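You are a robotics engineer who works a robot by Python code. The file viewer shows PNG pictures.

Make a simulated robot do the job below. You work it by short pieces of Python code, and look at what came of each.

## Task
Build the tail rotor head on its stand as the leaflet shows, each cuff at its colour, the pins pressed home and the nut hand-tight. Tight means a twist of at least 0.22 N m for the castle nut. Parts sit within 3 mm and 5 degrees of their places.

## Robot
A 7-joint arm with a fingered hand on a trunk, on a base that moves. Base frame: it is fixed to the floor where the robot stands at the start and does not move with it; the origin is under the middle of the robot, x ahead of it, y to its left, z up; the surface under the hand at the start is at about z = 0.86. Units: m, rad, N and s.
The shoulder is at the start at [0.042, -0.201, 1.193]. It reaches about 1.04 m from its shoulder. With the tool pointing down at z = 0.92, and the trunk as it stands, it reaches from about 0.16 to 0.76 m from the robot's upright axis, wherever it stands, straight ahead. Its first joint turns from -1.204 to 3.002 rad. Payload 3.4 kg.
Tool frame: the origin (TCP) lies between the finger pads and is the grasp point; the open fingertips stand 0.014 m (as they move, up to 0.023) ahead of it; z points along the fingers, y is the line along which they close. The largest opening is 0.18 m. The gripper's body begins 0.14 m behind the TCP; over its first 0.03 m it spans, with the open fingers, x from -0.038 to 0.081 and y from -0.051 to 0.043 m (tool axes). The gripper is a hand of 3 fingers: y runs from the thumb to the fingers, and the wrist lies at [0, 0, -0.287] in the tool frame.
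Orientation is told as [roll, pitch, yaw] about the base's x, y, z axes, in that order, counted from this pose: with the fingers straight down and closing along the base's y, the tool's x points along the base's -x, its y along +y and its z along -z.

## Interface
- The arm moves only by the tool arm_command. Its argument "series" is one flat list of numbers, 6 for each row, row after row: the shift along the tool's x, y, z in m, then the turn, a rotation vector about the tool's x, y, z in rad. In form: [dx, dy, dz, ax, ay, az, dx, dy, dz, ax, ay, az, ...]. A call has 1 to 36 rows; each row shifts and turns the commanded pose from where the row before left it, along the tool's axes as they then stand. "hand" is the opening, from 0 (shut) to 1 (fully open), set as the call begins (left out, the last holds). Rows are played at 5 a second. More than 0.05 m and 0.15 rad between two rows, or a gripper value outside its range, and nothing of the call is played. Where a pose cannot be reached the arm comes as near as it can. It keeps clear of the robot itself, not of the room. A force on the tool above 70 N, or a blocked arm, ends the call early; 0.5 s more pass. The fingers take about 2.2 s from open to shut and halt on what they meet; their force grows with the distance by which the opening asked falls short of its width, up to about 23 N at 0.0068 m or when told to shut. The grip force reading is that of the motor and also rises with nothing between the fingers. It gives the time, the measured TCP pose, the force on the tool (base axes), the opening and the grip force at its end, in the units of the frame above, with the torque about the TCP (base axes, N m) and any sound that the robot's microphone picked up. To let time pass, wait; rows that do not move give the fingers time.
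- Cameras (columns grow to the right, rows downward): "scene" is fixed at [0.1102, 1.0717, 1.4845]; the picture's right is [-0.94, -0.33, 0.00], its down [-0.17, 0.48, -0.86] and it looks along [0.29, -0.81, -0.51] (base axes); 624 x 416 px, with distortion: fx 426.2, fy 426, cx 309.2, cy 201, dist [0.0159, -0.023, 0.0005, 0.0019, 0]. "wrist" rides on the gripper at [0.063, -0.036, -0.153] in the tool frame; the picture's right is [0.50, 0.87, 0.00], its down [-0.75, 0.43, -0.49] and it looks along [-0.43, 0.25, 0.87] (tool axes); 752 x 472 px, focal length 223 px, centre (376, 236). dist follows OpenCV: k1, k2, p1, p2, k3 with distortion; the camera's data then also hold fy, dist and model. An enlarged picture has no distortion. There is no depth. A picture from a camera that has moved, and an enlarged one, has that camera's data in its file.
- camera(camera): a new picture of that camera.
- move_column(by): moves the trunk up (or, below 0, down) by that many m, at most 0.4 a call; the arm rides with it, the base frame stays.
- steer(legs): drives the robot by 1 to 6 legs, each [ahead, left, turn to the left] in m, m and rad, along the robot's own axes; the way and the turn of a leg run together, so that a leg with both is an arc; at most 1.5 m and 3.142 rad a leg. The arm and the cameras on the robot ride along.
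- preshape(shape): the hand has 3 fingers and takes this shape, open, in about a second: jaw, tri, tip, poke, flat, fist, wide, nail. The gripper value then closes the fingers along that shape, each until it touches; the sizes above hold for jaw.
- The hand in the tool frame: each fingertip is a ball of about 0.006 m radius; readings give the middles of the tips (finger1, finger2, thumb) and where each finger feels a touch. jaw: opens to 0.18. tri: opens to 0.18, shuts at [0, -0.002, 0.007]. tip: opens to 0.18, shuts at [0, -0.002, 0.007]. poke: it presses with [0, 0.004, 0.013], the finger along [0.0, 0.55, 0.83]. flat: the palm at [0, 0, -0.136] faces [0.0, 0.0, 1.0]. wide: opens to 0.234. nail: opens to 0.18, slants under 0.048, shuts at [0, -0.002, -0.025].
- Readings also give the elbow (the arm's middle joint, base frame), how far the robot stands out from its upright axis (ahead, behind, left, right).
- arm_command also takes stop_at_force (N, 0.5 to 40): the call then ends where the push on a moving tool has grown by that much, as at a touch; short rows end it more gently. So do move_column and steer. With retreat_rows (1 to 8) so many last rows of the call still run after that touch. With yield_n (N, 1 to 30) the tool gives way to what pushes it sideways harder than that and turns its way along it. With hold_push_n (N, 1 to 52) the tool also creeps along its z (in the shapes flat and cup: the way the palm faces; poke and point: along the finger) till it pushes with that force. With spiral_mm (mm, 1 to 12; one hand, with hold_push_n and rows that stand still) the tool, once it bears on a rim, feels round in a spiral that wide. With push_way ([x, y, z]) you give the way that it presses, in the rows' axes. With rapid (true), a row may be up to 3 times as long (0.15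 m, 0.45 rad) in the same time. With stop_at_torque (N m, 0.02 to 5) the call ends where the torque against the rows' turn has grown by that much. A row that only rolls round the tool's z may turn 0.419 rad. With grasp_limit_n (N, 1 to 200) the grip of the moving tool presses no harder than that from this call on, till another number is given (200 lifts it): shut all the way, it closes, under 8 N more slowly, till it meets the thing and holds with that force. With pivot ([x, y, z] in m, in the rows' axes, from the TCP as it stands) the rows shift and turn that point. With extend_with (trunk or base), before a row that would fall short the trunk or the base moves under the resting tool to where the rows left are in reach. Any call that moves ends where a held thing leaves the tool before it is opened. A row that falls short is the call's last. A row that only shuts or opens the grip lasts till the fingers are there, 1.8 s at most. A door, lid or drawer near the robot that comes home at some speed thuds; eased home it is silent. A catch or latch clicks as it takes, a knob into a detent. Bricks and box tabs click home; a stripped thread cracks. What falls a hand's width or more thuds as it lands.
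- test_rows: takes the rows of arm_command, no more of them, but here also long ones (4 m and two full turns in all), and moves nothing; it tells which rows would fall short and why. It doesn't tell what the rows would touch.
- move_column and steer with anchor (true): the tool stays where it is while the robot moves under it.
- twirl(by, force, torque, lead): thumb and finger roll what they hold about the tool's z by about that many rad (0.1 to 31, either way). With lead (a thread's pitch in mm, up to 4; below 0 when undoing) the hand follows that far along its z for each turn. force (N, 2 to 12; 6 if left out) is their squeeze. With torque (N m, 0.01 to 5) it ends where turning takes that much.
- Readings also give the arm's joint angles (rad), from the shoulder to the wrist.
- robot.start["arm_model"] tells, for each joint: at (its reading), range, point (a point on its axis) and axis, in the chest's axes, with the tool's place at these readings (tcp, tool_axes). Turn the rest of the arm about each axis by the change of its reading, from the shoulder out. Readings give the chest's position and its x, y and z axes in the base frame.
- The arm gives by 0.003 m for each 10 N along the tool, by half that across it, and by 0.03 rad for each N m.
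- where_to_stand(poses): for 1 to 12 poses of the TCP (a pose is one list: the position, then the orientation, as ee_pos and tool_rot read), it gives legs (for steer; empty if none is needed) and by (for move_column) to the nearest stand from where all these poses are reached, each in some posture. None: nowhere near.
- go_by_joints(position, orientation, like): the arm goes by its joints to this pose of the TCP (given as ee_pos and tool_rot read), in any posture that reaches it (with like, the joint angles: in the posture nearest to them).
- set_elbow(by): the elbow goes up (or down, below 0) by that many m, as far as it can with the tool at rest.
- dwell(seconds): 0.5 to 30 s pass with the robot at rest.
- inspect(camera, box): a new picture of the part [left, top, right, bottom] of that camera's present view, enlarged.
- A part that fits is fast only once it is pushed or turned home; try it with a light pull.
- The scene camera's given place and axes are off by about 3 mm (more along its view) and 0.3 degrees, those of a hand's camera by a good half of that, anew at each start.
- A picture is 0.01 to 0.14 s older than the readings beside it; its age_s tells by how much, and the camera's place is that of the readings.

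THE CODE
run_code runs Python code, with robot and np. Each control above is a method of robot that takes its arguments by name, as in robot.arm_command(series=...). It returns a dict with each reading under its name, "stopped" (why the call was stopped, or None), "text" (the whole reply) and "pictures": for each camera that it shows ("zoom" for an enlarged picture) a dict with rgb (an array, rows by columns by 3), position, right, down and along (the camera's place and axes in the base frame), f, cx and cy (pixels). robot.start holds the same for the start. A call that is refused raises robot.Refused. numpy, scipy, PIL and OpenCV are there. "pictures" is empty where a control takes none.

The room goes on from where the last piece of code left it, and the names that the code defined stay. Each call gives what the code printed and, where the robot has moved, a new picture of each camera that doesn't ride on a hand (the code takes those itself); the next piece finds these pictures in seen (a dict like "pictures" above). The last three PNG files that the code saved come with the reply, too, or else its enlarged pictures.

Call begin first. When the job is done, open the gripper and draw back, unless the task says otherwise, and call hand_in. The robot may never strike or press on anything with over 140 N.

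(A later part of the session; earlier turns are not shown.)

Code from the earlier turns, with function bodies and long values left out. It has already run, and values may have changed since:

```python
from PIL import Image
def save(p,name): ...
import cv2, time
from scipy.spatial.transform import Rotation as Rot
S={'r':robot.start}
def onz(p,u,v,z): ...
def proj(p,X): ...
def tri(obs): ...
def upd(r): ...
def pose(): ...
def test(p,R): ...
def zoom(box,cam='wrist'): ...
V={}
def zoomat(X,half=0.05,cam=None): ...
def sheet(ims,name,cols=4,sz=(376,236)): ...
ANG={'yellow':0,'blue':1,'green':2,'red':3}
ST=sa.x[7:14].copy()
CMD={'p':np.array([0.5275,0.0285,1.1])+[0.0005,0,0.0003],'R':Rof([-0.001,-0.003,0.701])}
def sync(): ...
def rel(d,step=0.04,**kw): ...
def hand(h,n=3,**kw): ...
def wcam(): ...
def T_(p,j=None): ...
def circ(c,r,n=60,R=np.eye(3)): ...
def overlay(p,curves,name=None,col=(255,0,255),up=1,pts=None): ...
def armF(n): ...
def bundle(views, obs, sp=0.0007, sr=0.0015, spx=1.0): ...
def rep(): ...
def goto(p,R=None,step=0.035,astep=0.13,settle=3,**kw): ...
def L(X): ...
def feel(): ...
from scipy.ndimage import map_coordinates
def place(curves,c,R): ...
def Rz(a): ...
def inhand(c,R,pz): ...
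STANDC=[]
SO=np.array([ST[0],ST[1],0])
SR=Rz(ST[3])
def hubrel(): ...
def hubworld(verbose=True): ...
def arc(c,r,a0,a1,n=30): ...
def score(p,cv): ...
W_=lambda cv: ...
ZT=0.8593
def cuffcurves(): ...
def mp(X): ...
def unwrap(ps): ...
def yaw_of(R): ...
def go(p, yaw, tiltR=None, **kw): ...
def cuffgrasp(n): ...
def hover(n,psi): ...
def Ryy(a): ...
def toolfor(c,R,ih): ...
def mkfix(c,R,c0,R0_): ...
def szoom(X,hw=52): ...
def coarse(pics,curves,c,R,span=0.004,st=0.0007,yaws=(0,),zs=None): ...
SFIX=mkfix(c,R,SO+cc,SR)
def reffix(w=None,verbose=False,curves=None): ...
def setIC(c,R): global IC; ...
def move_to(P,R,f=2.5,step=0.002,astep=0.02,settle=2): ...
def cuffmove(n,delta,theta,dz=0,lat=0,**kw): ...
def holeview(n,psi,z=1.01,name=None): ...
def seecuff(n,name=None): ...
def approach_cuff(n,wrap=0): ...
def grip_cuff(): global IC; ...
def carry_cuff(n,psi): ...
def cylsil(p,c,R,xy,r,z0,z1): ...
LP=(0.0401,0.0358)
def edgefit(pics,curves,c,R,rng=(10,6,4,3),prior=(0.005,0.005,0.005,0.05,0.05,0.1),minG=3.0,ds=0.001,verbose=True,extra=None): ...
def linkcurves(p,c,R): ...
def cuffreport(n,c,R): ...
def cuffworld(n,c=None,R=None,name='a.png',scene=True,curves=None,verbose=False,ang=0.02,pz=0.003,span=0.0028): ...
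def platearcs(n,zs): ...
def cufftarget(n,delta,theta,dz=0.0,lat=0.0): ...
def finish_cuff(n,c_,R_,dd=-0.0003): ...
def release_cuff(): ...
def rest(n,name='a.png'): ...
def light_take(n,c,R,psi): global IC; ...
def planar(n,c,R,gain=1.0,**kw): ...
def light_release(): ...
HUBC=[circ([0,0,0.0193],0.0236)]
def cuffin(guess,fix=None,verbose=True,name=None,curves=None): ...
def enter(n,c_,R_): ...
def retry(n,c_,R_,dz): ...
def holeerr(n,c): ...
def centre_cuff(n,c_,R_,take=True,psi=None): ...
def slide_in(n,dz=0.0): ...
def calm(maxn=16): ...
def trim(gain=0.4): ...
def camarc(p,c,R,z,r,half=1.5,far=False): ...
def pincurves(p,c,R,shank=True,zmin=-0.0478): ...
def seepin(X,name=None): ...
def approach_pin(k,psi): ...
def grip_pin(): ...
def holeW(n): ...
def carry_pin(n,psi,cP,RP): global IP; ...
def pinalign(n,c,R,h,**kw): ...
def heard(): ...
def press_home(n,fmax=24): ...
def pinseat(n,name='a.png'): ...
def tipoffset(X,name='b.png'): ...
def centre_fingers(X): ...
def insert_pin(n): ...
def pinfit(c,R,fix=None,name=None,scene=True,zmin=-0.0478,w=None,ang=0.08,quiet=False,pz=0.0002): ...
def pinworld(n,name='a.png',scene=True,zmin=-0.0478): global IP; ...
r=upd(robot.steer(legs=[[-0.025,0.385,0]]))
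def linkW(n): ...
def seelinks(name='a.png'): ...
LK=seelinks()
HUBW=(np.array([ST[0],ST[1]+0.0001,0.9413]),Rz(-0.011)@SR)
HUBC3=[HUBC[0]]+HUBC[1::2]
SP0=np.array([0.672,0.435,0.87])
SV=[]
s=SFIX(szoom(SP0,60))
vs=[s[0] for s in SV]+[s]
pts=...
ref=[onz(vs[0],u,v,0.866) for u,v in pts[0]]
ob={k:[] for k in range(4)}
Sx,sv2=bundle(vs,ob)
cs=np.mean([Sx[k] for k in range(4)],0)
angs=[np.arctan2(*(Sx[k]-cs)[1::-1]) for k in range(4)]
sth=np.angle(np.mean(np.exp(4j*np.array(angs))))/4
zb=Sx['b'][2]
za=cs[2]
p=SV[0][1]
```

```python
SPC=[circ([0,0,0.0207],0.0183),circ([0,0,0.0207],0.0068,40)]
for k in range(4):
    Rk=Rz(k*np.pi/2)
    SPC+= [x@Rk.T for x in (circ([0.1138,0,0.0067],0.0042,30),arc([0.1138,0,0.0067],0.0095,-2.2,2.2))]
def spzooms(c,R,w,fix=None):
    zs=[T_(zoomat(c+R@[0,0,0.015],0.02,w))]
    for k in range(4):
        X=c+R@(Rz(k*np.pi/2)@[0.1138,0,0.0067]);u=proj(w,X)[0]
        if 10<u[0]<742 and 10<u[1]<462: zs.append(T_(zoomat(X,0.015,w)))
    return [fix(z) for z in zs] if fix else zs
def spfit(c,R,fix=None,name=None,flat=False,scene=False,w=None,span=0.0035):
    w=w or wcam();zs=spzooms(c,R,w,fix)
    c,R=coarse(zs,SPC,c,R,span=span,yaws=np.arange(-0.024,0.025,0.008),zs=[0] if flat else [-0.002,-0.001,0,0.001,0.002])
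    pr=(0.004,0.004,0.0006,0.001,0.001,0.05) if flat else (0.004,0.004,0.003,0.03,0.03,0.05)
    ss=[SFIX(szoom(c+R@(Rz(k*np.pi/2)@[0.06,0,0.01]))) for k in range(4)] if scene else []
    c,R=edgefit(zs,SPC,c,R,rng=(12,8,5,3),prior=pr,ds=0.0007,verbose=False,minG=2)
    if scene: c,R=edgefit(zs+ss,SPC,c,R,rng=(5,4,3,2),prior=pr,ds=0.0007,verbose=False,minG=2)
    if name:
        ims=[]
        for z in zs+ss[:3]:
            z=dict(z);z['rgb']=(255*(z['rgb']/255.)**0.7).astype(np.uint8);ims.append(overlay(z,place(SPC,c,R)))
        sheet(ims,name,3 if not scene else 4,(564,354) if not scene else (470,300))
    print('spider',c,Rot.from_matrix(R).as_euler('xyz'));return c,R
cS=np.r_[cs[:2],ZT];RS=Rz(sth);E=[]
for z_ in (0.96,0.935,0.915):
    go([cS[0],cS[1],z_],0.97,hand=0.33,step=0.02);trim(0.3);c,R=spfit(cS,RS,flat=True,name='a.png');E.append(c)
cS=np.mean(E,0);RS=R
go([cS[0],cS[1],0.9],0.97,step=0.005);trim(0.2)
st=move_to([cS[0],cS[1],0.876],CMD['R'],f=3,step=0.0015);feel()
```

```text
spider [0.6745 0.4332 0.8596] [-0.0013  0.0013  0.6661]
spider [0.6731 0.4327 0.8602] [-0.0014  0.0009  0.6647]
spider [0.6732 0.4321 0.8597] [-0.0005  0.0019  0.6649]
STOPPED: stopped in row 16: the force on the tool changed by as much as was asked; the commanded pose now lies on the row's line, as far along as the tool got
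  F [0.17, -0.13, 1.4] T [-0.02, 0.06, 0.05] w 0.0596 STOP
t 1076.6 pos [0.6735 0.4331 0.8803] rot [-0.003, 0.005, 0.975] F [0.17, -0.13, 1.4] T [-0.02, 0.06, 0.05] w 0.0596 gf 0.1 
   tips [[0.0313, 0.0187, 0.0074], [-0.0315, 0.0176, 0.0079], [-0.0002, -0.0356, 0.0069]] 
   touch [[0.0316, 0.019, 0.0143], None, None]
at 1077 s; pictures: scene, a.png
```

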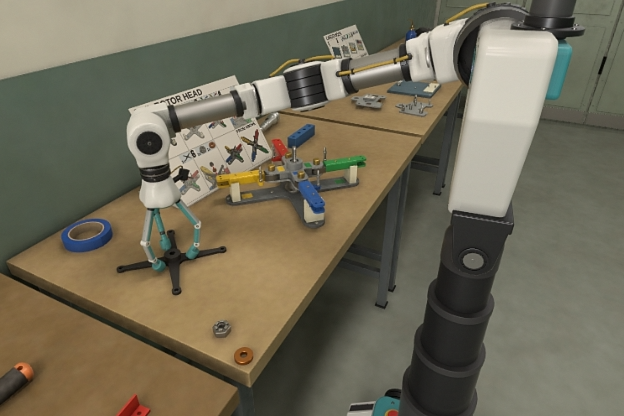

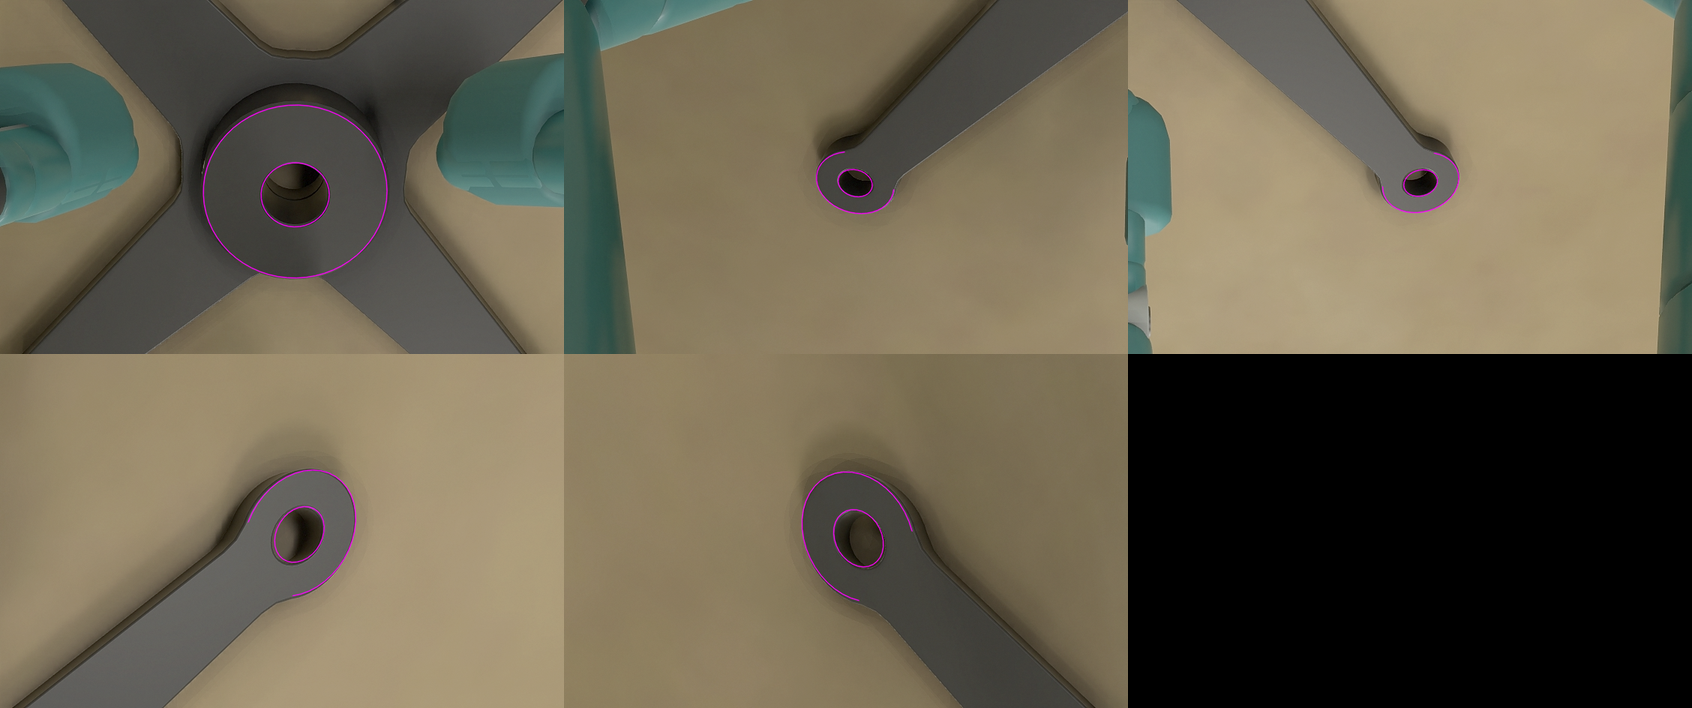

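```python
rel([0,0,0.0012],step=0.001);feel()
hand(0.24,3);feel()
hand(0.0,7,grasp_limit_n=20);feel()
rel([0,0,0.012],step=0.003);calm();feel()
cS,RS=spfit(cS+[0,0,0.012],RS,name='a.png')
IS=inhand(cS,RS,pose());print(IS[0])
```

```text
t 1078.3 pos [0.6731 0.4336 0.882 ] rot [-0.003, 0.004, 0.975] F [0.02, 0.13, 0.12] T [-0.01, 0.03, 0.0] w 0.0595 gf 0.1 
   tips [[0.0319, 0.0181, 0.0082], [-0.0315, 0.0176, 0.0079], [-0.0002, -0.0356, 0.0069]] 
   touch None 
t 1079.7 pos [0.6731 0.4336 0.882 ] rot [-0.003, 0.004, 0.975] F [-0.15, -0.05, -0.09] T [0.0, -0.01, 0.01] w 0.0432 gf 0.0 
   tips [[0.0253, 0.0141, 0.0064], [-0.0236, 0.0137, 0.0066], [0.0004, -0.0278, 0.0074]] 
   touch None 
t 1081.9 pos [0.6731 0.4336 0.8816] rot [-0.003, 0.004, 0.975] F [0.03, -0.38, -0.08] T [0.02, 0.05, 0.01] w 0.0327 gf 14.0 
   tips [[0.0194, 0.011, 0.0068], [-0.0197, 0.0127, 0.007], [0.0, -0.0209, 0.0059]] 
   touch [[0.0156, 0.0106, 0.0073], [-0.0157, 0.0095, 0.008], [-0.0012, -0.0158, 0.0063]] 
t 1084.5 pos [0.6731 0.4337 0.8947] rot [-0.003, 0.004, 0.975] F [-0.04, 0.31, -2.34] T [-0.01, 0.0, 0.0] w 0.0324 gf 20.3 
   tips [[0.0181, 0.0123, 0.0074], [-0.0202, 0.0128, 0.0067], [0.0003, -0.0181, 0.0069]] 
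   touch [[0.0146, 0.0117, 0.0074], [-0.0157, 0.0115, 0.0074], [-0.0011, -0.0149, 0.0061]] 
spider [0.6719 0.4347 0.8719] [-0.0249  0.0047  0.6571]
[-0.0003  0.0016  0.0228]
at 1085 s; pictures: scene, a.png
```

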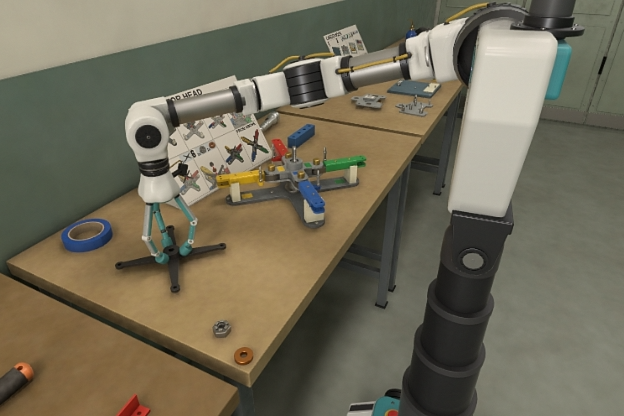

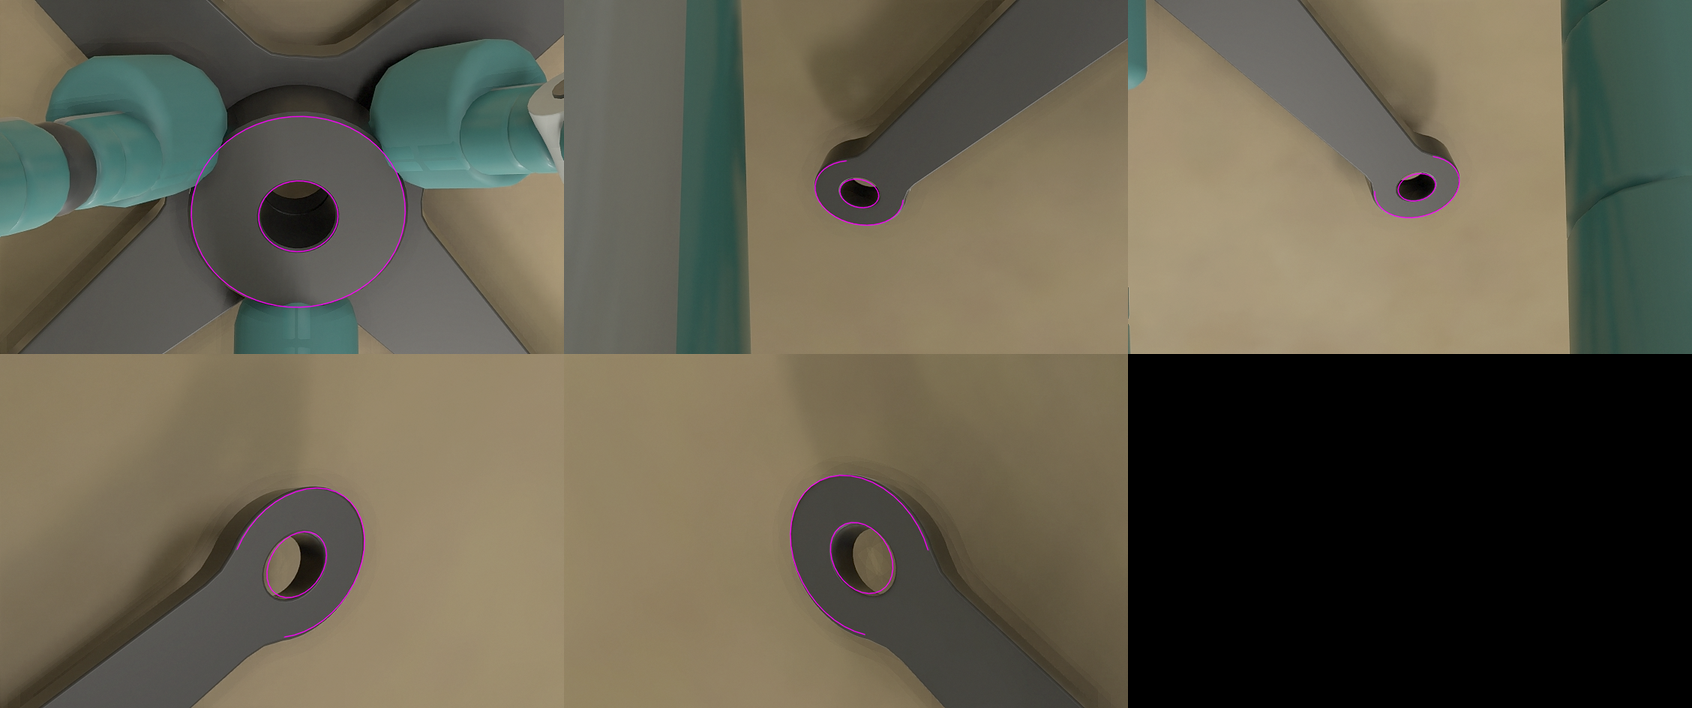

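```python
STH=ST[3]+np.arctan2(0.0358,0.1082)-0.003
RSt=Rz(STH)
def setIS(c,R):
    global IS
    IS=inhand(c,R,(CMD['p'],CMD['R']))
def spnow(**kw):
    c,R=spfit(CMD['p']+CMD['R']@IS[0],CMD['R']@IS[1],**kw);print('   in hand',(inhand(c,R,pose())[0]*1000).round(1),S['r']['fingertips']);return c,R
setIS(cS,RS)
P,Rt_=toolfor(np.array([0.57,0.35,0.885]),RSt,IS)
goto(P,Rt_,step=0.006,astep=0.02);CMD['yaw']=yaw_of(Rt_);calm();cS,RS=spnow();setIS(cS,RS)
P,Rt_=toolfor(np.array([0.56,0.32,1.018]),RSt,IS)
goto(P,Rt_,step=0.006,astep=0.02);calm();cS,RS=spnow(name='a.png');feel()
```

```text
spider [0.5684 0.3513 0.8868] [ 0.0028 -0.0059  0.9687]
   in hand [-1.4  3.  21.3] [[0.0184, 0.014, 0.0068], [-0.0182, 0.0138, 0.0072], [0.0003, -0.0181, 0.0069]]
spider [0.5617 0.3208 1.0177] [0.0051 0.0006 0.9731]
   in hand [-2.1  2.4 22.1] [[0.0188, 0.0144, 0.0068], [-0.0182, 0.0138, 0.0072], [0.0003, -0.0181, 0.0069]]
t 1099.2 pos [0.5639 0.318  1.0397] rot [0.023, -0.003, 1.293] F [0.0, -0.18, -1.67] T [0.03, -0.01, 0.01] w 0.0316 gf 20.2 
   tips [[0.0188, 0.0144, 0.0068], [-0.0182, 0.0138, 0.0072], [0.0003, -0.0181, 0.0069]] 
   touch [[0.0154, 0.013, 0.0076], [-0.0163, 0.0131, 0.0062], [-0.001, -0.0146, 0.0058]]
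at 1099 s; pictures: scene, a.png
```

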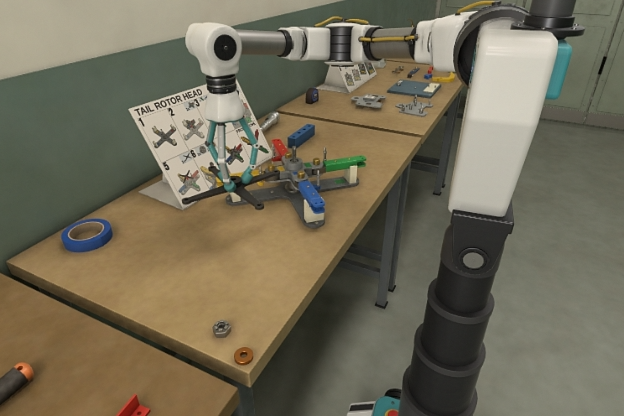

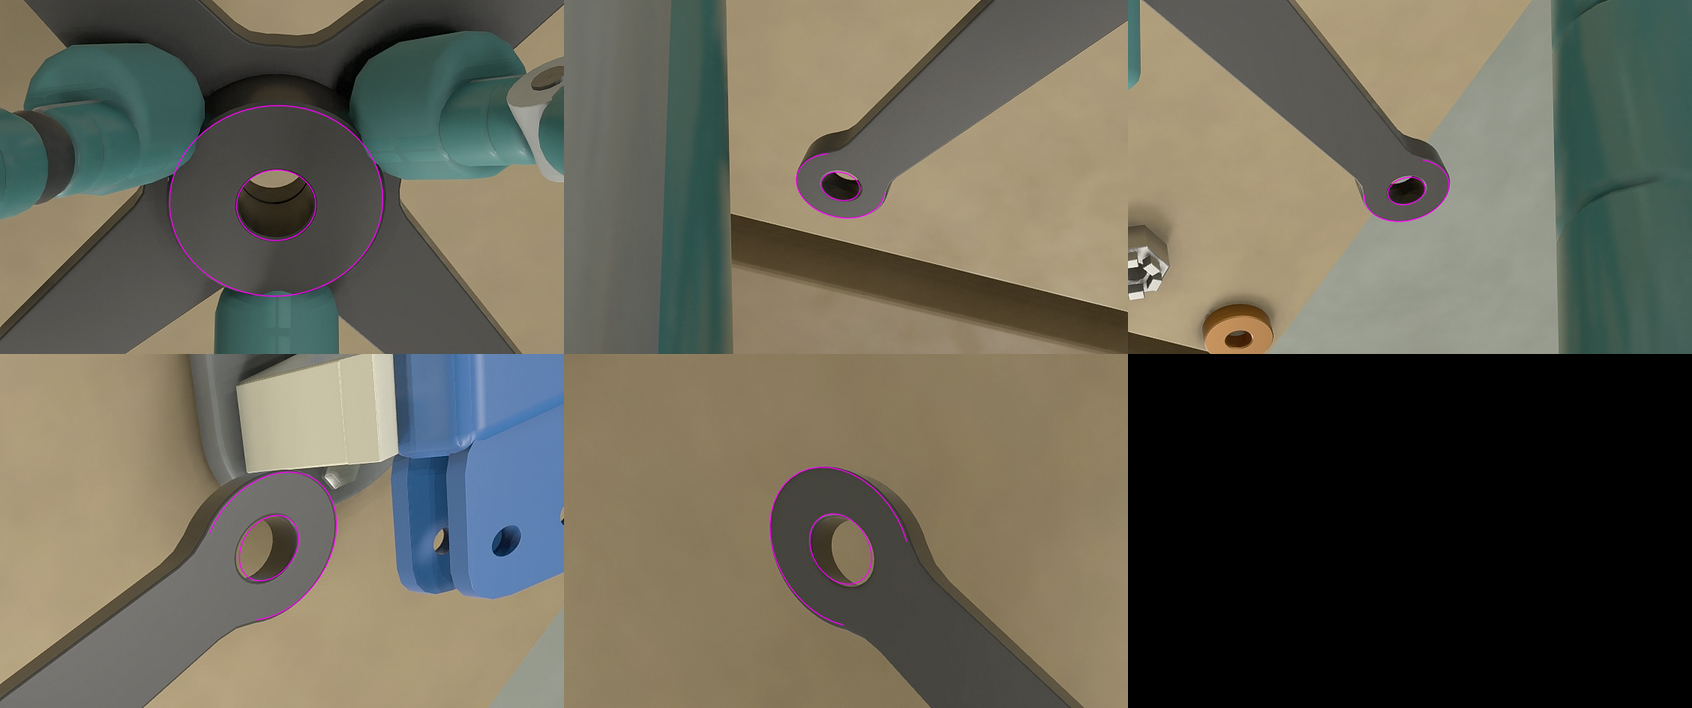

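```python
setIS(cS,RS)
P,Rt_=toolfor(np.array([ST[0],ST[1],1.015]),RSt,IS)
goto(P,Rt_,step=0.006,astep=0.02);calm();feel()
def spworld(name='a.png',scene=True):
    w=wcam();fix,_=reffix(w,verbose=False)
    c,R=spnow(fix=fix,name=name,scene=scene,w=w)
    print('   off mast (mm)',((c-SO)[:2]*1000).round(1),'z',c[2].round(4),'rot',(Rot.from_matrix(R@RSt.T).as_rotvec()*1000).round(0))
    print('   eyes minus links',[((c+R@(Rz(ANG[n]*np.pi/2)@[0.1138,0,0])-LK[n])[:2]*1000).round(1) for n in ANG])
    return c,R
cS,RS=spworld(None,False);cS,RS=spworld()
```

```text
cmd/meas differ [-2.2  2.1  2.9 -1.3 -1.4 -3.8]
t 1112.1 pos [0.5278 0.0268 1.0381] rot [0.014, -0.003, 1.293] F [0.09, 0.01, -2.33] T [-0.03, -0.02, 0.04] w 0.0315 gf 19.8 
   tips [[0.0188, 0.0144, 0.0068], [-0.0194, 0.0152, 0.0067], [-0.0004, -0.0167, 0.0054]] 
   touch [[0.0144, 0.0131, 0.0067], [-0.0154, 0.0132, 0.0074], [-0.0005, -0.0142, 0.0062]] 
spider [0.525  0.0295 1.0151] [ 0.0013 -0.0158  0.9719]
   in hand [-1.7  3.2 23.1] [[0.0188, 0.0144, 0.0068], [-0.0194, 0.0152, 0.0067], [-0.0004, -0.0167, 0.0054]]
   off mast (mm) [-2.6  1. ] z 1.0151 rot [14. -8. -3.]
   eyes minus links [array([-2.3,  0.6]), array([-2.6,  1.7]), array([-3.2,  1.1]), array([-2.7,  0.9])]
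spider [0.5249 0.0295 1.015 ] [ 0.0004 -0.0156  0.9718]
   in hand [-1.8  3.2 23.1] [[0.0188, 0.0144, 0.0068], [-0.0194, 0.0152, 0.0067], [-0.0004, -0.0167, 0.0054]]
   off mast (mm) [-2.6  1.1] z 1.015 rot [13. -9. -3.]
   eyes minus links [array([-2.3,  0.7]), array([-2.6,  1.8]), array([-3.2,  1.2]), array([-2.7,  0.9])]
at 1112 s; pictures: scene, a.png
```

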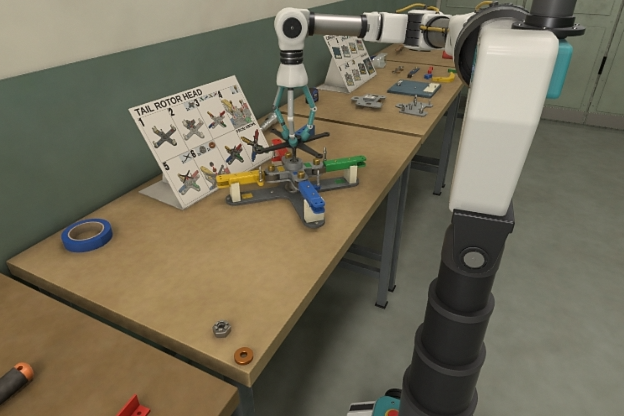

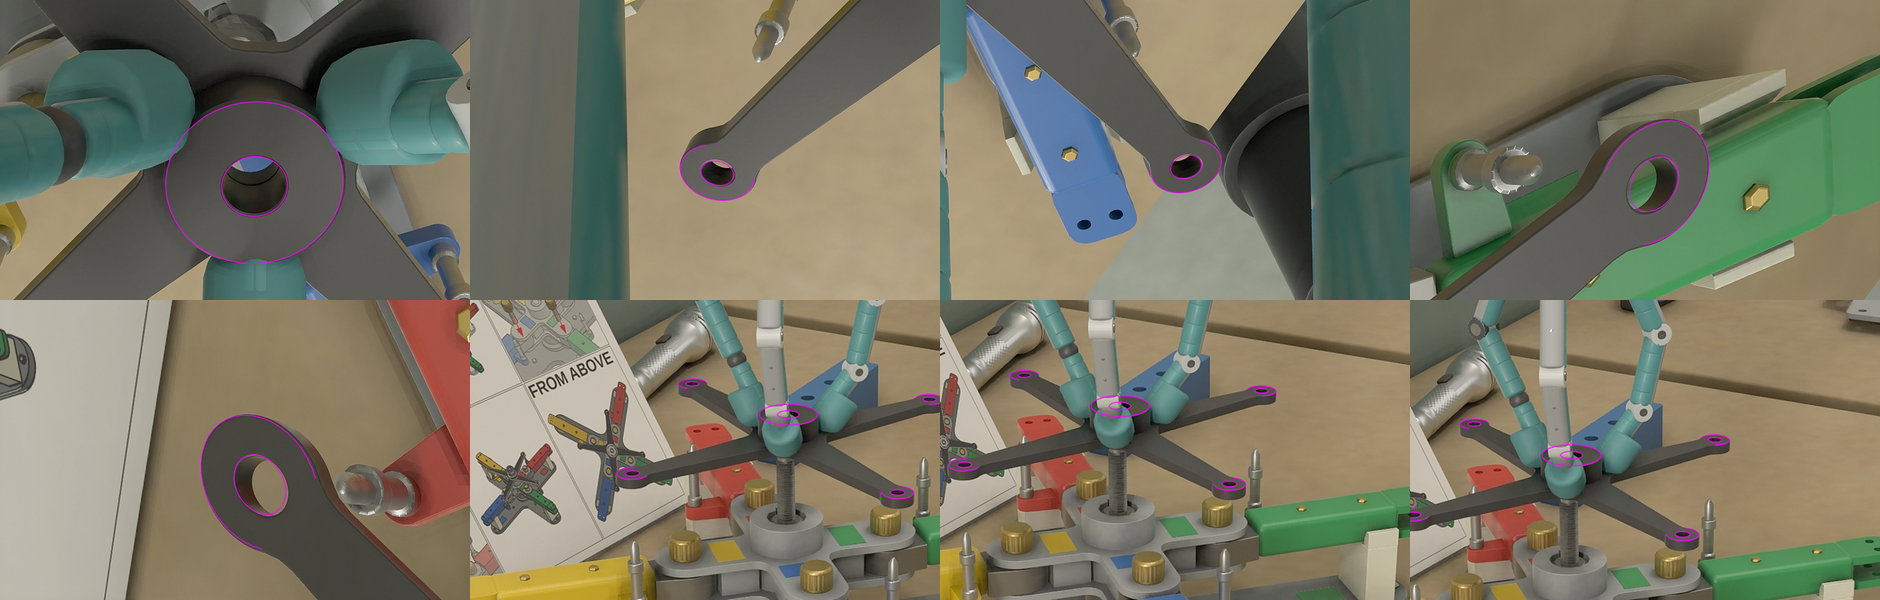

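```python
def spmove(z,**kw): return move_to(*toolfor(np.array([ST[0],ST[1],z]),RSt,IS),**kw)
setIS(cS,RS);spmove(1.009,step=0.0015);calm()
cS,RS=spworld(None,False);setIS(cS,RS)
if np.linalg.norm((cS-SO)[:2])>0.0007: spmove(1.008,step=0.001);cS,RS=spworld(None,False);setIS(cS,RS)
st=spmove(0.979,step=0.0015,f=3);feel()
cS,RS=spworld()
```

```text
F [0.06, -0.19, -2.44] T [-0.02, 0.0, 0.0] w 0.0312 
spider [0.5273 0.0277 1.0088] [ 0.0042 -0.0006  0.9737]
   in hand [-1.8  3.4 23.4] [[0.0188, 0.0144, 0.0068], [-0.0194, 0.0152, 0.0067], [-0.0004, -0.0167, 0.0054]]
   off mast (mm) [-0.2 -0.8] z 1.0088 rot [ 3.  3. -1.]
   eyes minus links [array([-0.1, -1. ]), array([-0.3, -0.2]), array([-0.7, -0.8]), array([-0.2, -0.7])]
  F [-0.34, -0.14, -2.23] T [-0.01, 0.0, 0.01] w 0.0312 
spider [0.5275 0.0286 1.0085] [ 0.0035 -0.0009  0.9739]
   in hand [-1.   2.9 21.3] [[0.0188, 0.0144, 0.0068], [-0.0194, 0.0152, 0.0067], [-0.0004, -0.0167, 0.0054]]
   off mast (mm) [-0.   0.2] z 1.0085 rot [ 3.  2. -1.]
   eyes minus links [array([ 0.1, -0.1]), array([-0.2,  0.7]), array([-0.5,  0.1]), array([0. , 0.2])]
  F [0.17, 0.09, -2.05] T [0.02, -0.03, -0.02] w 0.0311 
t 1122.8 pos [0.5296 0.0251 1.0002] rot [0.012, 0.016, 1.292] F [0.17, 0.09, -2.05] T [0.02, -0.03, -0.02] w 0.0311 gf 19.7 
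   tips [[0.0188, 0.0144, 0.0068], [-0.0194, 0.0152, 0.0067], [-0.0004, -0.0167, 0.0054]] 
   touch [[0.0143, 0.0135, 0.0081], [-0.0163, 0.0132, 0.0072], [-0.0012, -0.0144, 0.0056]] 
spider [0.5273 0.0283 0.978 ] [-0.0023  0.0038  0.9746]
   in hand [-2.8  2.8 22.2] [[0.0188, 0.0144, 0.0068], [-0.0194, 0.0152, 0.0067], [-0.0004, -0.0167, 0.0054]]
   off mast (mm) [-0.2 -0.2] z 0.978 rot [-4.  0. -0.]
   eyes minus links [array([-0.2, -0.3]), array([-0.4,  0.3]), array([-0.6, -0.2]), array([-0.1, -0. ])]
at 1123 s; pictures: scene, a.png
```

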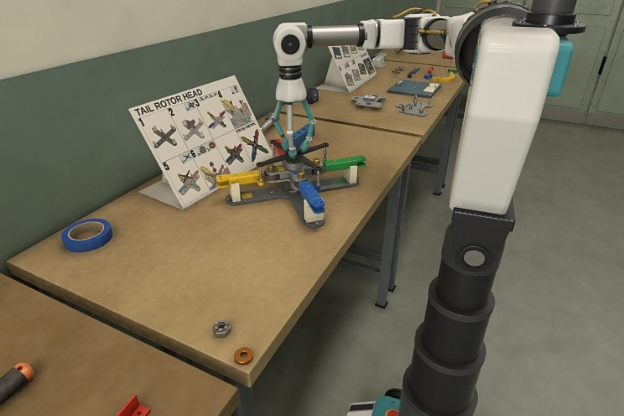

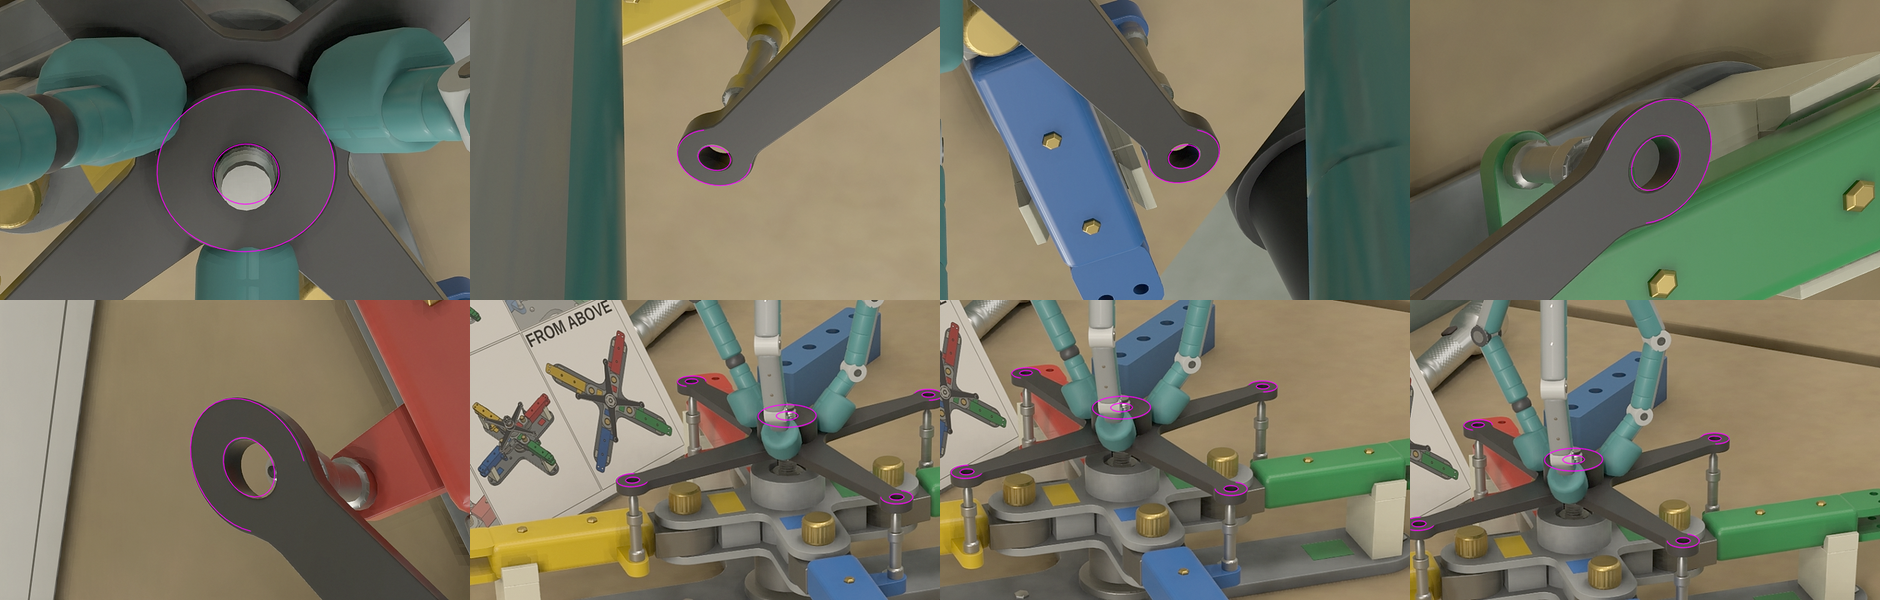

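```python
z0=CMD['p'][2]
st=move_to(CMD['p']+[0,0,-0.022],CMD['R'],step=0.0015,f=5);print('went',z0-CMD['p'][2],heard());feel()
move_to(CMD['p']+[0,0,-0.0015],CMD['R'],step=0.001,f=6);feel()
cS,RS=spworld()
```

```text
STOPPED: stopped in row 14: the force on the tool changed by as much as was asked; the commanded pose now lies on the row's line, as far along as the tool got
  F [-0.2, -0.07, -0.98] T [-0.06, 0.01, 0.01] w 0.0311 STOP
went 0.01576846679443855 []
t 1127.2 pos [0.5302 0.0261 0.9833] rot [0.013, 0.016, 1.294] F [-0.2, -0.07, -0.98] T [-0.06, 0.01, 0.01] w 0.0311 gf 20.1 
   tips [[0.0188, 0.0144, 0.0068], [-0.0194, 0.0152, 0.0067], [-0.0004, -0.0167, 0.0054]] 
   touch [[0.0139, 0.0124, 0.0062], [-0.017, 0.013, 0.0071], [-0.0011, -0.0132, 0.0061]] 
  F [0.24, 0.81, 2.65] T [0.06, -0.02, -0.01] w 0.031 
t 1129.2 pos [0.5302 0.0259 0.983 ] rot [0.013, 0.014, 1.294] F [0.24, 0.81, 2.65] T [0.06, -0.02, -0.01] w 0.031 gf 20.0 
   tips [[0.0169, 0.0137, 0.0067], [-0.0194, 0.0152, 0.0067], [-0.0004, -0.0167, 0.0054]] 
   touch [[0.0145, 0.0137, 0.0065], [-0.0165, 0.0135, 0.007], [-0.0019, -0.0138, 0.0067]] 
spider [0.5272 0.0284 0.9617] [-0.      0.0007  0.9767]
   in hand [-1.9  3.3 21.4] [[0.0169, 0.0137, 0.0067], [-0.0194, 0.0152, 0.0067], [-0.0004, -0.0167, 0.0054]]
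   off mast (mm) [-0.3 -0. ] z 0.9617 rot [-1.  0.  2.]
   eyes minus links [array([-0.4, -0.1]), array([-0.6,  0.2]), array([-0.5, -0.2]), array([-0.1,  0.3])]
at 1129 s; pictures: scene, a.png
```

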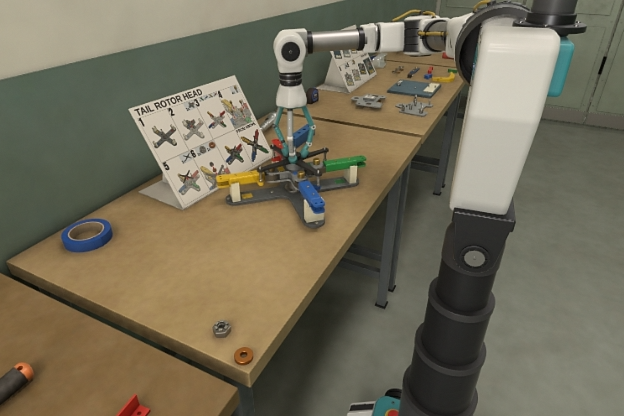

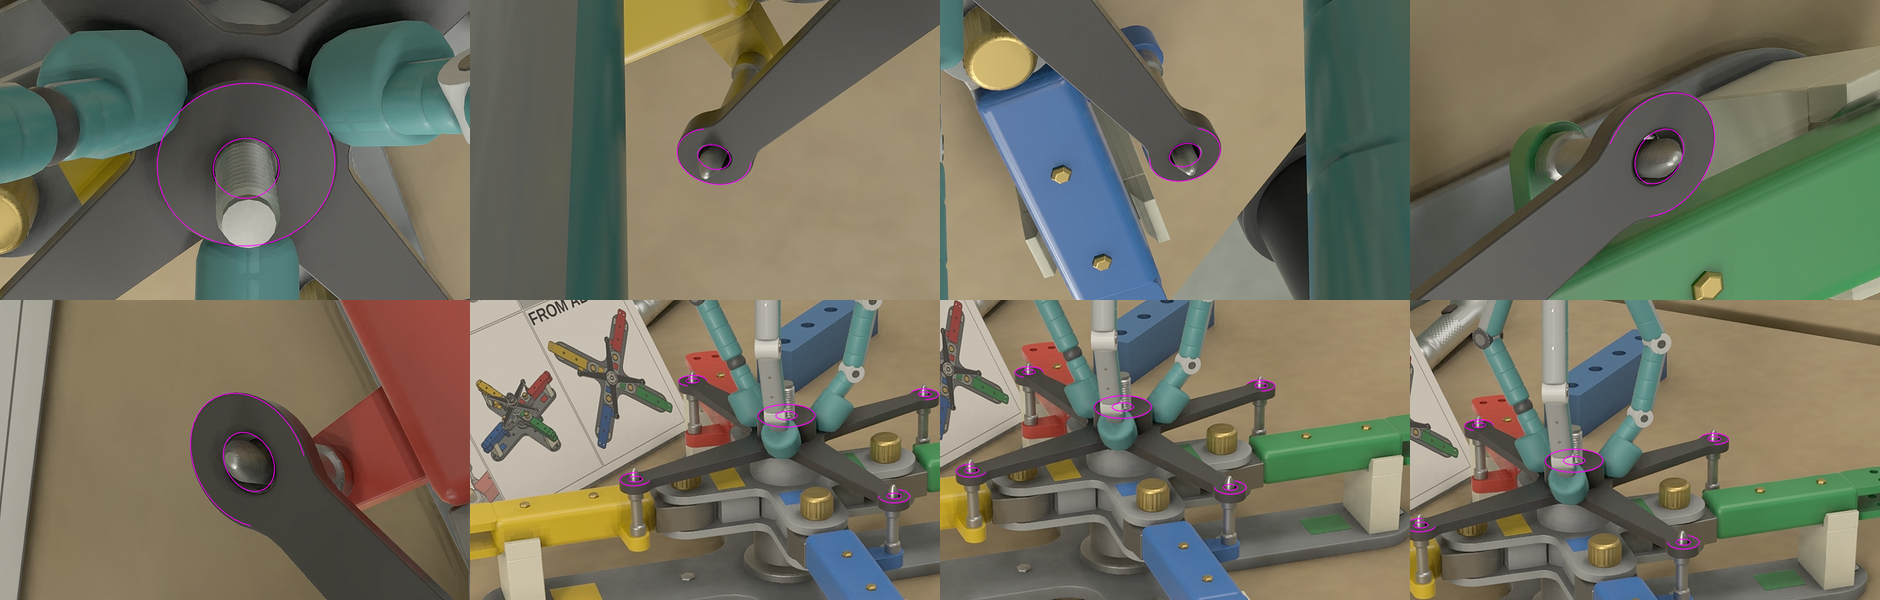

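```python
print(pose()); print(CMD)
```

```text
(array([0.5302, 0.0259, 0.983 ]), array([[-0.2732, -0.9618, -0.0163],
       [-0.9618,  0.2734, -0.0099],
       [ 0.014 ,  0.013 , -0.9998]]))
{'p': array([0.5329, 0.0247, 0.9817]), 'R': array([[-0.2656, -0.9639, -0.0171],
       [-0.964 ,  0.2658, -0.0107],
       [ 0.0149,  0.0136, -0.9998]]), 'yaw': np.float64(1.2886594770509872)}
at 1129 s; pictures: none, as the robot has not moved
```

```python
feel()
hand(0.33,7); feel()
rel([0,0,0.075],step=0.008); feel(); print(heard())
w=wcam(); save(w,'a.png')
z=szoom([0.5275,0.0285,0.96],70); save(z,'b.png')
```

```text
t 1129.2 pos [0.5302 0.0259 0.983 ] rot [0.013, 0.014, 1.294] F [0.24, 0.81, 2.65] T [0.06, -0.02, -0.01] w 0.031 gf 20.0 
   tips [[0.0169, 0.0137, 0.0067], [-0.0194, 0.0152, 0.0067], [-0.0004, -0.0167, 0.0054]] 
   touch [[0.0145, 0.0137, 0.0065], [-0.0165, 0.0135, 0.007], [-0.0019, -0.0138, 0.0067]] 
t 1132.7 pos [0.53   0.0254 0.9836] rot [0.013, 0.016, 1.294] F [0.2, 0.03, -0.01] T [0.03, 0.0, 0.06] w 0.0589 gf 0.0 
   tips [[0.0312, 0.0178, 0.0075], [-0.0309, 0.0188, 0.0077], [0.0009, -0.0363, 0.0073]] 
   touch None 
t 1135.7 pos [0.5308 0.0254 1.0573] rot [0.013, 0.016, 1.294] F [0.13, -0.13, -0.07] T [0.01, -0.03, 0.0] w 0.0589 gf 0.1 
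   tips [[0.0312, 0.0178, 0.0075], [-0.0309, 0.0188, 0.0077], [0.0009, -0.0363, 0.0073]] 
   touch None 
[]
at 1136 s; pictures: scene, a.png, b.png
```

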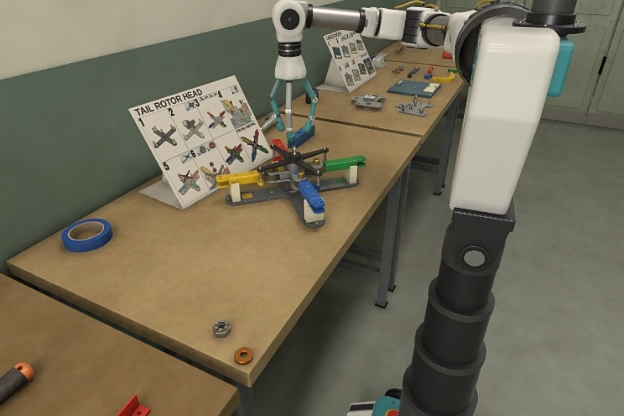

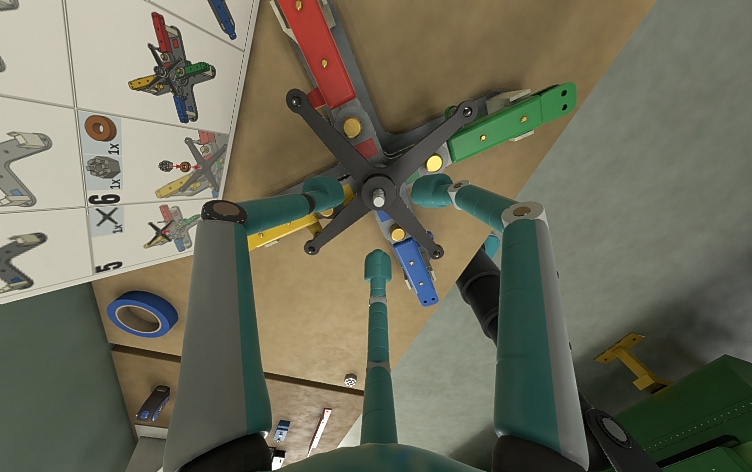

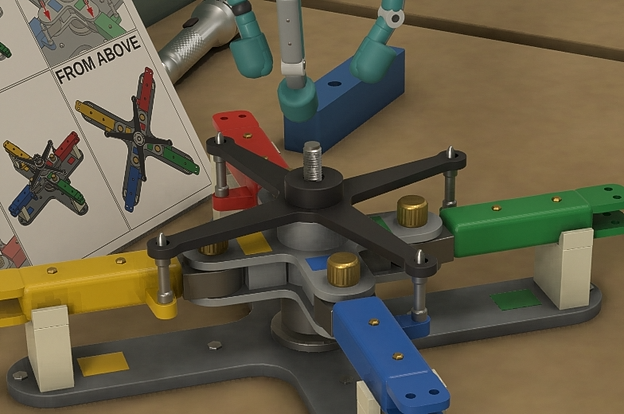

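```python
z1=zoom([70,100,250,213]); save(z1,'a.png')
z2=szoom([0.5275,0.0285,0.99],30); save(z2,'b.png')
z3=szoom([0.425,0.612,0.865],52); save(z3,'c.png')
print(z2['f'],z2['rgb'].shape)
```

```text
4404.9 (414, 624, 3)
at 1136 s; pictures: a.png, b.png, c.png
```

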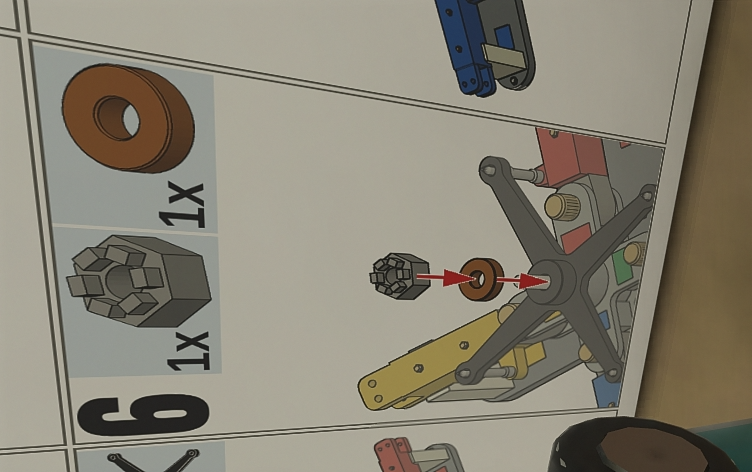

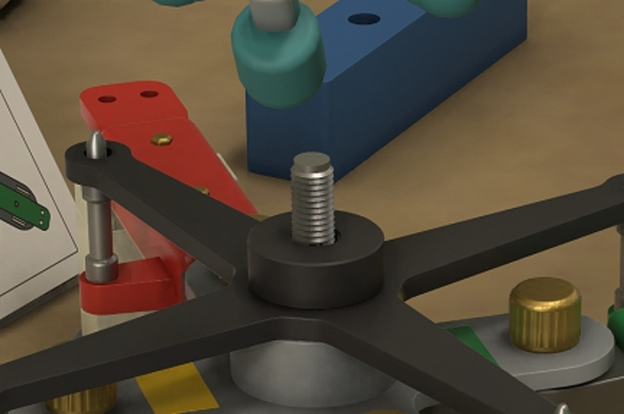

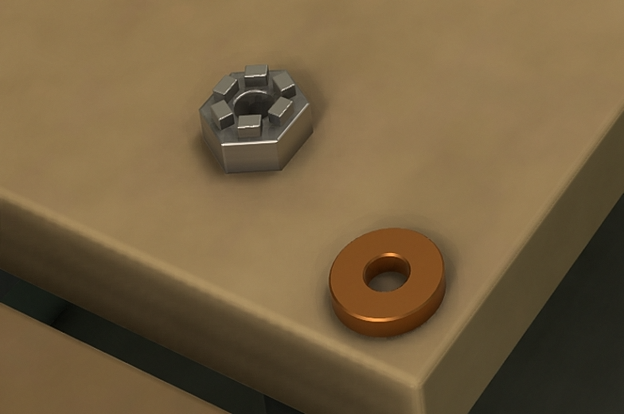

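```python
p=SFIX(z2)
zs=np.arange(0.984,1.0025,0.0001)
cam=p['position']-np.r_[ST[:2],0.99];d=cam[:2]/np.linalg.norm(cam[:2]);t=np.array([-d[1],d[0]])
g=p['rgb'].astype(float).mean(-1)
for s in(-0.003,-0.0015,0,0.0015,0.003):
    xy=ST[:2]+t*s+d*np.sqrt(0.006**2-s*s)
    U=proj(p,np.c_[np.tile(xy,(len(zs),1)),zs]);v=map_coordinates(g,[U[:,1],U[:,0]],order=1)
    v=v-np.polyval(np.polyfit(zs,v,3),zs)
    per=np.arange(1.2,3.2,0.02);a=[abs((v*np.hanning(len(v))*np.exp(2j*np.pi*zs*1000/q)).sum()) for q in per]
    print(s,per[np.argmax(a)].round(2),round(max(a)))
print(CMD['yaw'],S['r']['joint angles'])
for yw in (0.6,1.3,2.0,2.6):
    print(yw, test([0.393,0.629,0.98],yw))
```

```text
-0.003 1.74 219
-0.0015 1.74 457
0 1.74 1432
0.0015 1.76 1943
0.003 1.74 1206
1.2886594770509872 [1.325, 1.176, -1.239, 1.674, -1.665, 1.7, 0.754]
0.6 every row is in reach
fingertips at the last pose, as now bent (base frame): [[0.354, 0.626, 0.971], [0.405, 0.662, 0.971], [0.411, 0.599, 0.971]]
1.3 every row is in reach
fingertips at the last pose, as now bent (base frame): [[0.365, 0.604, 0.971], [0.38, 0.664, 0.971], [0.425, 0.619, 0.971]]
2.0 every row is in reach
fingertips at the last pose, as now bent (base frame): [[0.387, 0.593, 0.971], [0.36, 0.649, 0.971], [0.423, 0.644, 0.971]]
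2.6 every row is in reach
fingertips at the last pose, as now bent (base frame): [[0.408, 0.598, 0.971], [0.354, 0.629, 0.971], [0.409, 0.66, 0.971]]
at 1136 s; pictures: scene
```

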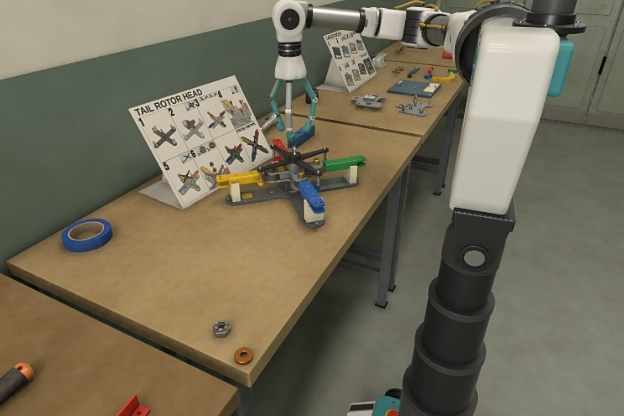

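```python
sync()
go([0.52,0.10,1.08],1.3,step=0.03)
go([0.44,0.58,1.06],1.5,step=0.03)
go([0.42,0.61,0.95],1.5,step=0.02);calm();rep()
w=wcam();save(w,'a.png')
V['w1']=T_(zoomat([0.393,0.629,0.865],0.03,w));V['n1b']=T_(zoomat([0.459,0.595,0.87],0.03,w))
save(V['w1'],'b.png');save(V['n1b'],'c.png')
```

```text
1146.9 [-2.9 -0.1  0.4 -0.4 -6.   5. ] [0.0436, 0.387, 1.3447] [0.0075, -0.0008, 1.0] [0.0429, 0.3864, 0.004] [1.316, -0.094, -1.562, 1.422, -1.838, 1.567, 1.583]
at 1147 s; pictures: scene, a.png, b.png, c.png
```

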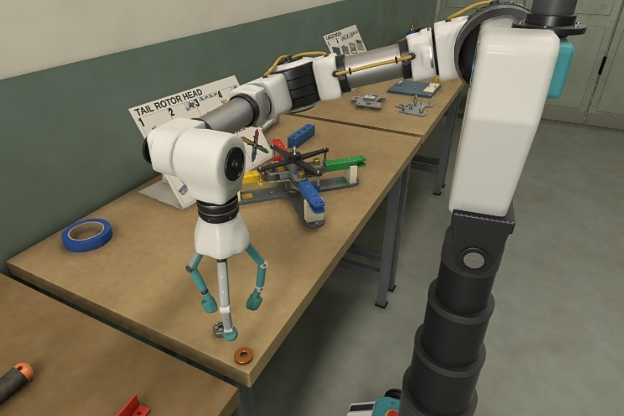

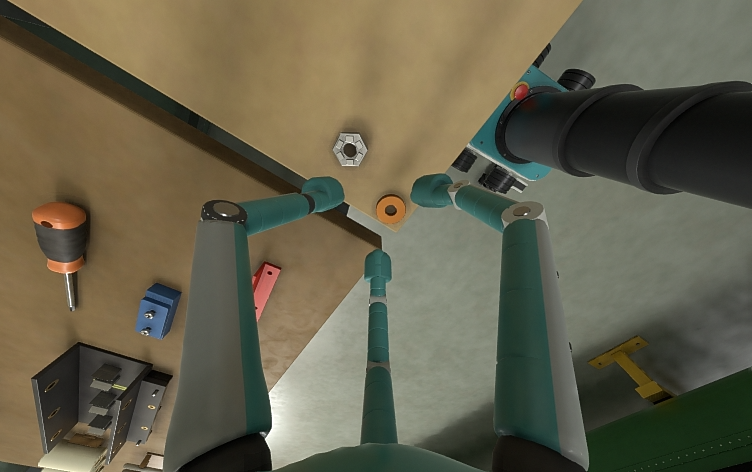

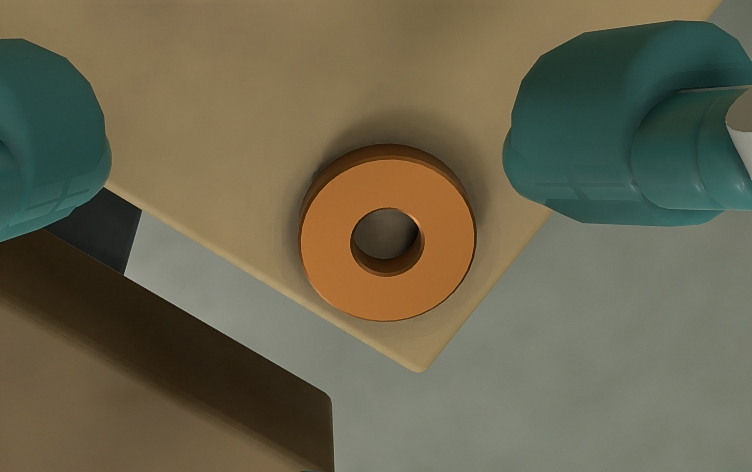

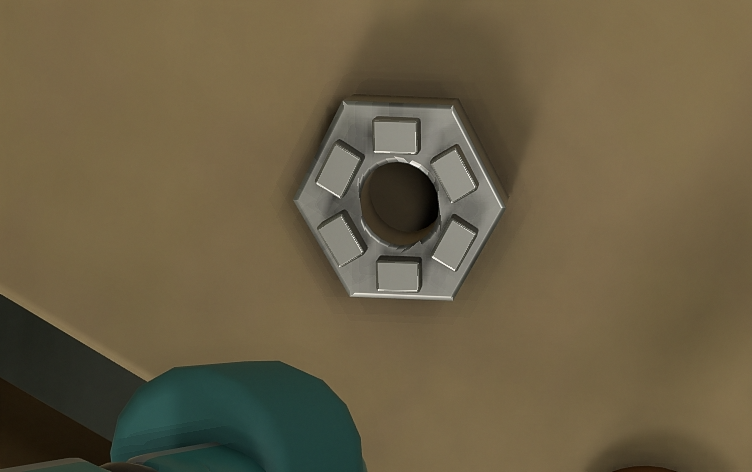

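```python
s3=SFIX(z3);w1=V['w1'];n1=V['n1b']
def ell(p,mask):
    cs,_=cv2.findContours(mask.astype(np.uint8),cv2.RETR_CCOMP,cv2.CHAIN_APPROX_NONE);cs=sorted(cs,key=len,reverse=True);return cs
rgb=w1['rgb'].astype(float)
m=(rgb[...,0]>160)&(rgb[...,0]-rgb[...,2]>100)
cs=ell(w1,m)
def fitcirc(P):
    A=np.c_[2*P[:,:2],np.ones(len(P))];s=np.linalg.lstsq(A,(P[:,:2]**2).sum(1),rcond=None)[0];r=np.sqrt(s[2]+s[0]**2+s[1]**2);return s[:2],r,np.std(np.linalg.norm(P[:,:2]-s[:2],axis=1))
for c in cs[:2]:
    P=np.array([onz(w1,u,v,ZT+0.008) for u,v in c[:,0]]);print(fitcirc(P))
print(tri([(w1,388,241),(s3,387,273)]))
print(tri([(w1,422,372),(s3,416,385)]))
# nut corners top
for a,b in [((345,100),(236,70)),((457,101),(289,71))]: pass
print('nut top of castles',tri([(n1,397,204),(s3,253,96)]))
for u,v in [(345,100),(457,101),(505,208),(453,298),(351,296),(296,202)]: print(onz(n1,u,v,ZT+0.012))
for u,v in [(222,143),(277,142),(313,107),(201,108)]: print(onz(s3,u,v,ZT+0.012))
for u,v in [(226,172),(280,170),(313,131),(204,137)]: print('b',onz(s3,u,v,ZT))
for u,v in [(105,188),(422,372),(555,207)]: print('edge',onz(w1,u,v,ZT))
```

```text
(array([0.3925, 0.6267]), np.float64(0.01623287604812599), np.float64(0.00010005883536690287))
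(array([0.3924, 0.6267]), np.float64(0.007219632342319284), np.float64(0.00012501585602353032))
(array([0.3934, 0.6263, 0.8689]), [0.8, 0.8])
(array([0.3715, 0.6521, 0.8598]), [1.03, 1.03])
nut top of castles (array([0.4596, 0.5861, 0.8783]), [0.92, 0.92])
[0.4724 0.5762 0.8713]
[0.4565 0.5686 0.8713]
[0.443  0.5797 0.8713]
[0.4448 0.5966 0.8713]
[0.4604 0.6038 0.8713]
[0.474  0.5938 0.8713]
[0.4639 0.6012 0.8713]
[0.448  0.5951 0.8713]
[0.4443 0.5787 0.8713]
[0.4774 0.5908 0.8713]
b [0.4635 0.6019 0.8593]
b [0.448  0.5955 0.8593]
b [0.4459 0.578  0.8593]
b [0.4773 0.5917 0.8593]
edge [0.4443 0.6433 0.8593]
edge [0.3705 0.6518 0.8593]
edge [0.3647 0.6087 0.8593]
at 1147 s; pictures: none, as the robot has not moved
```

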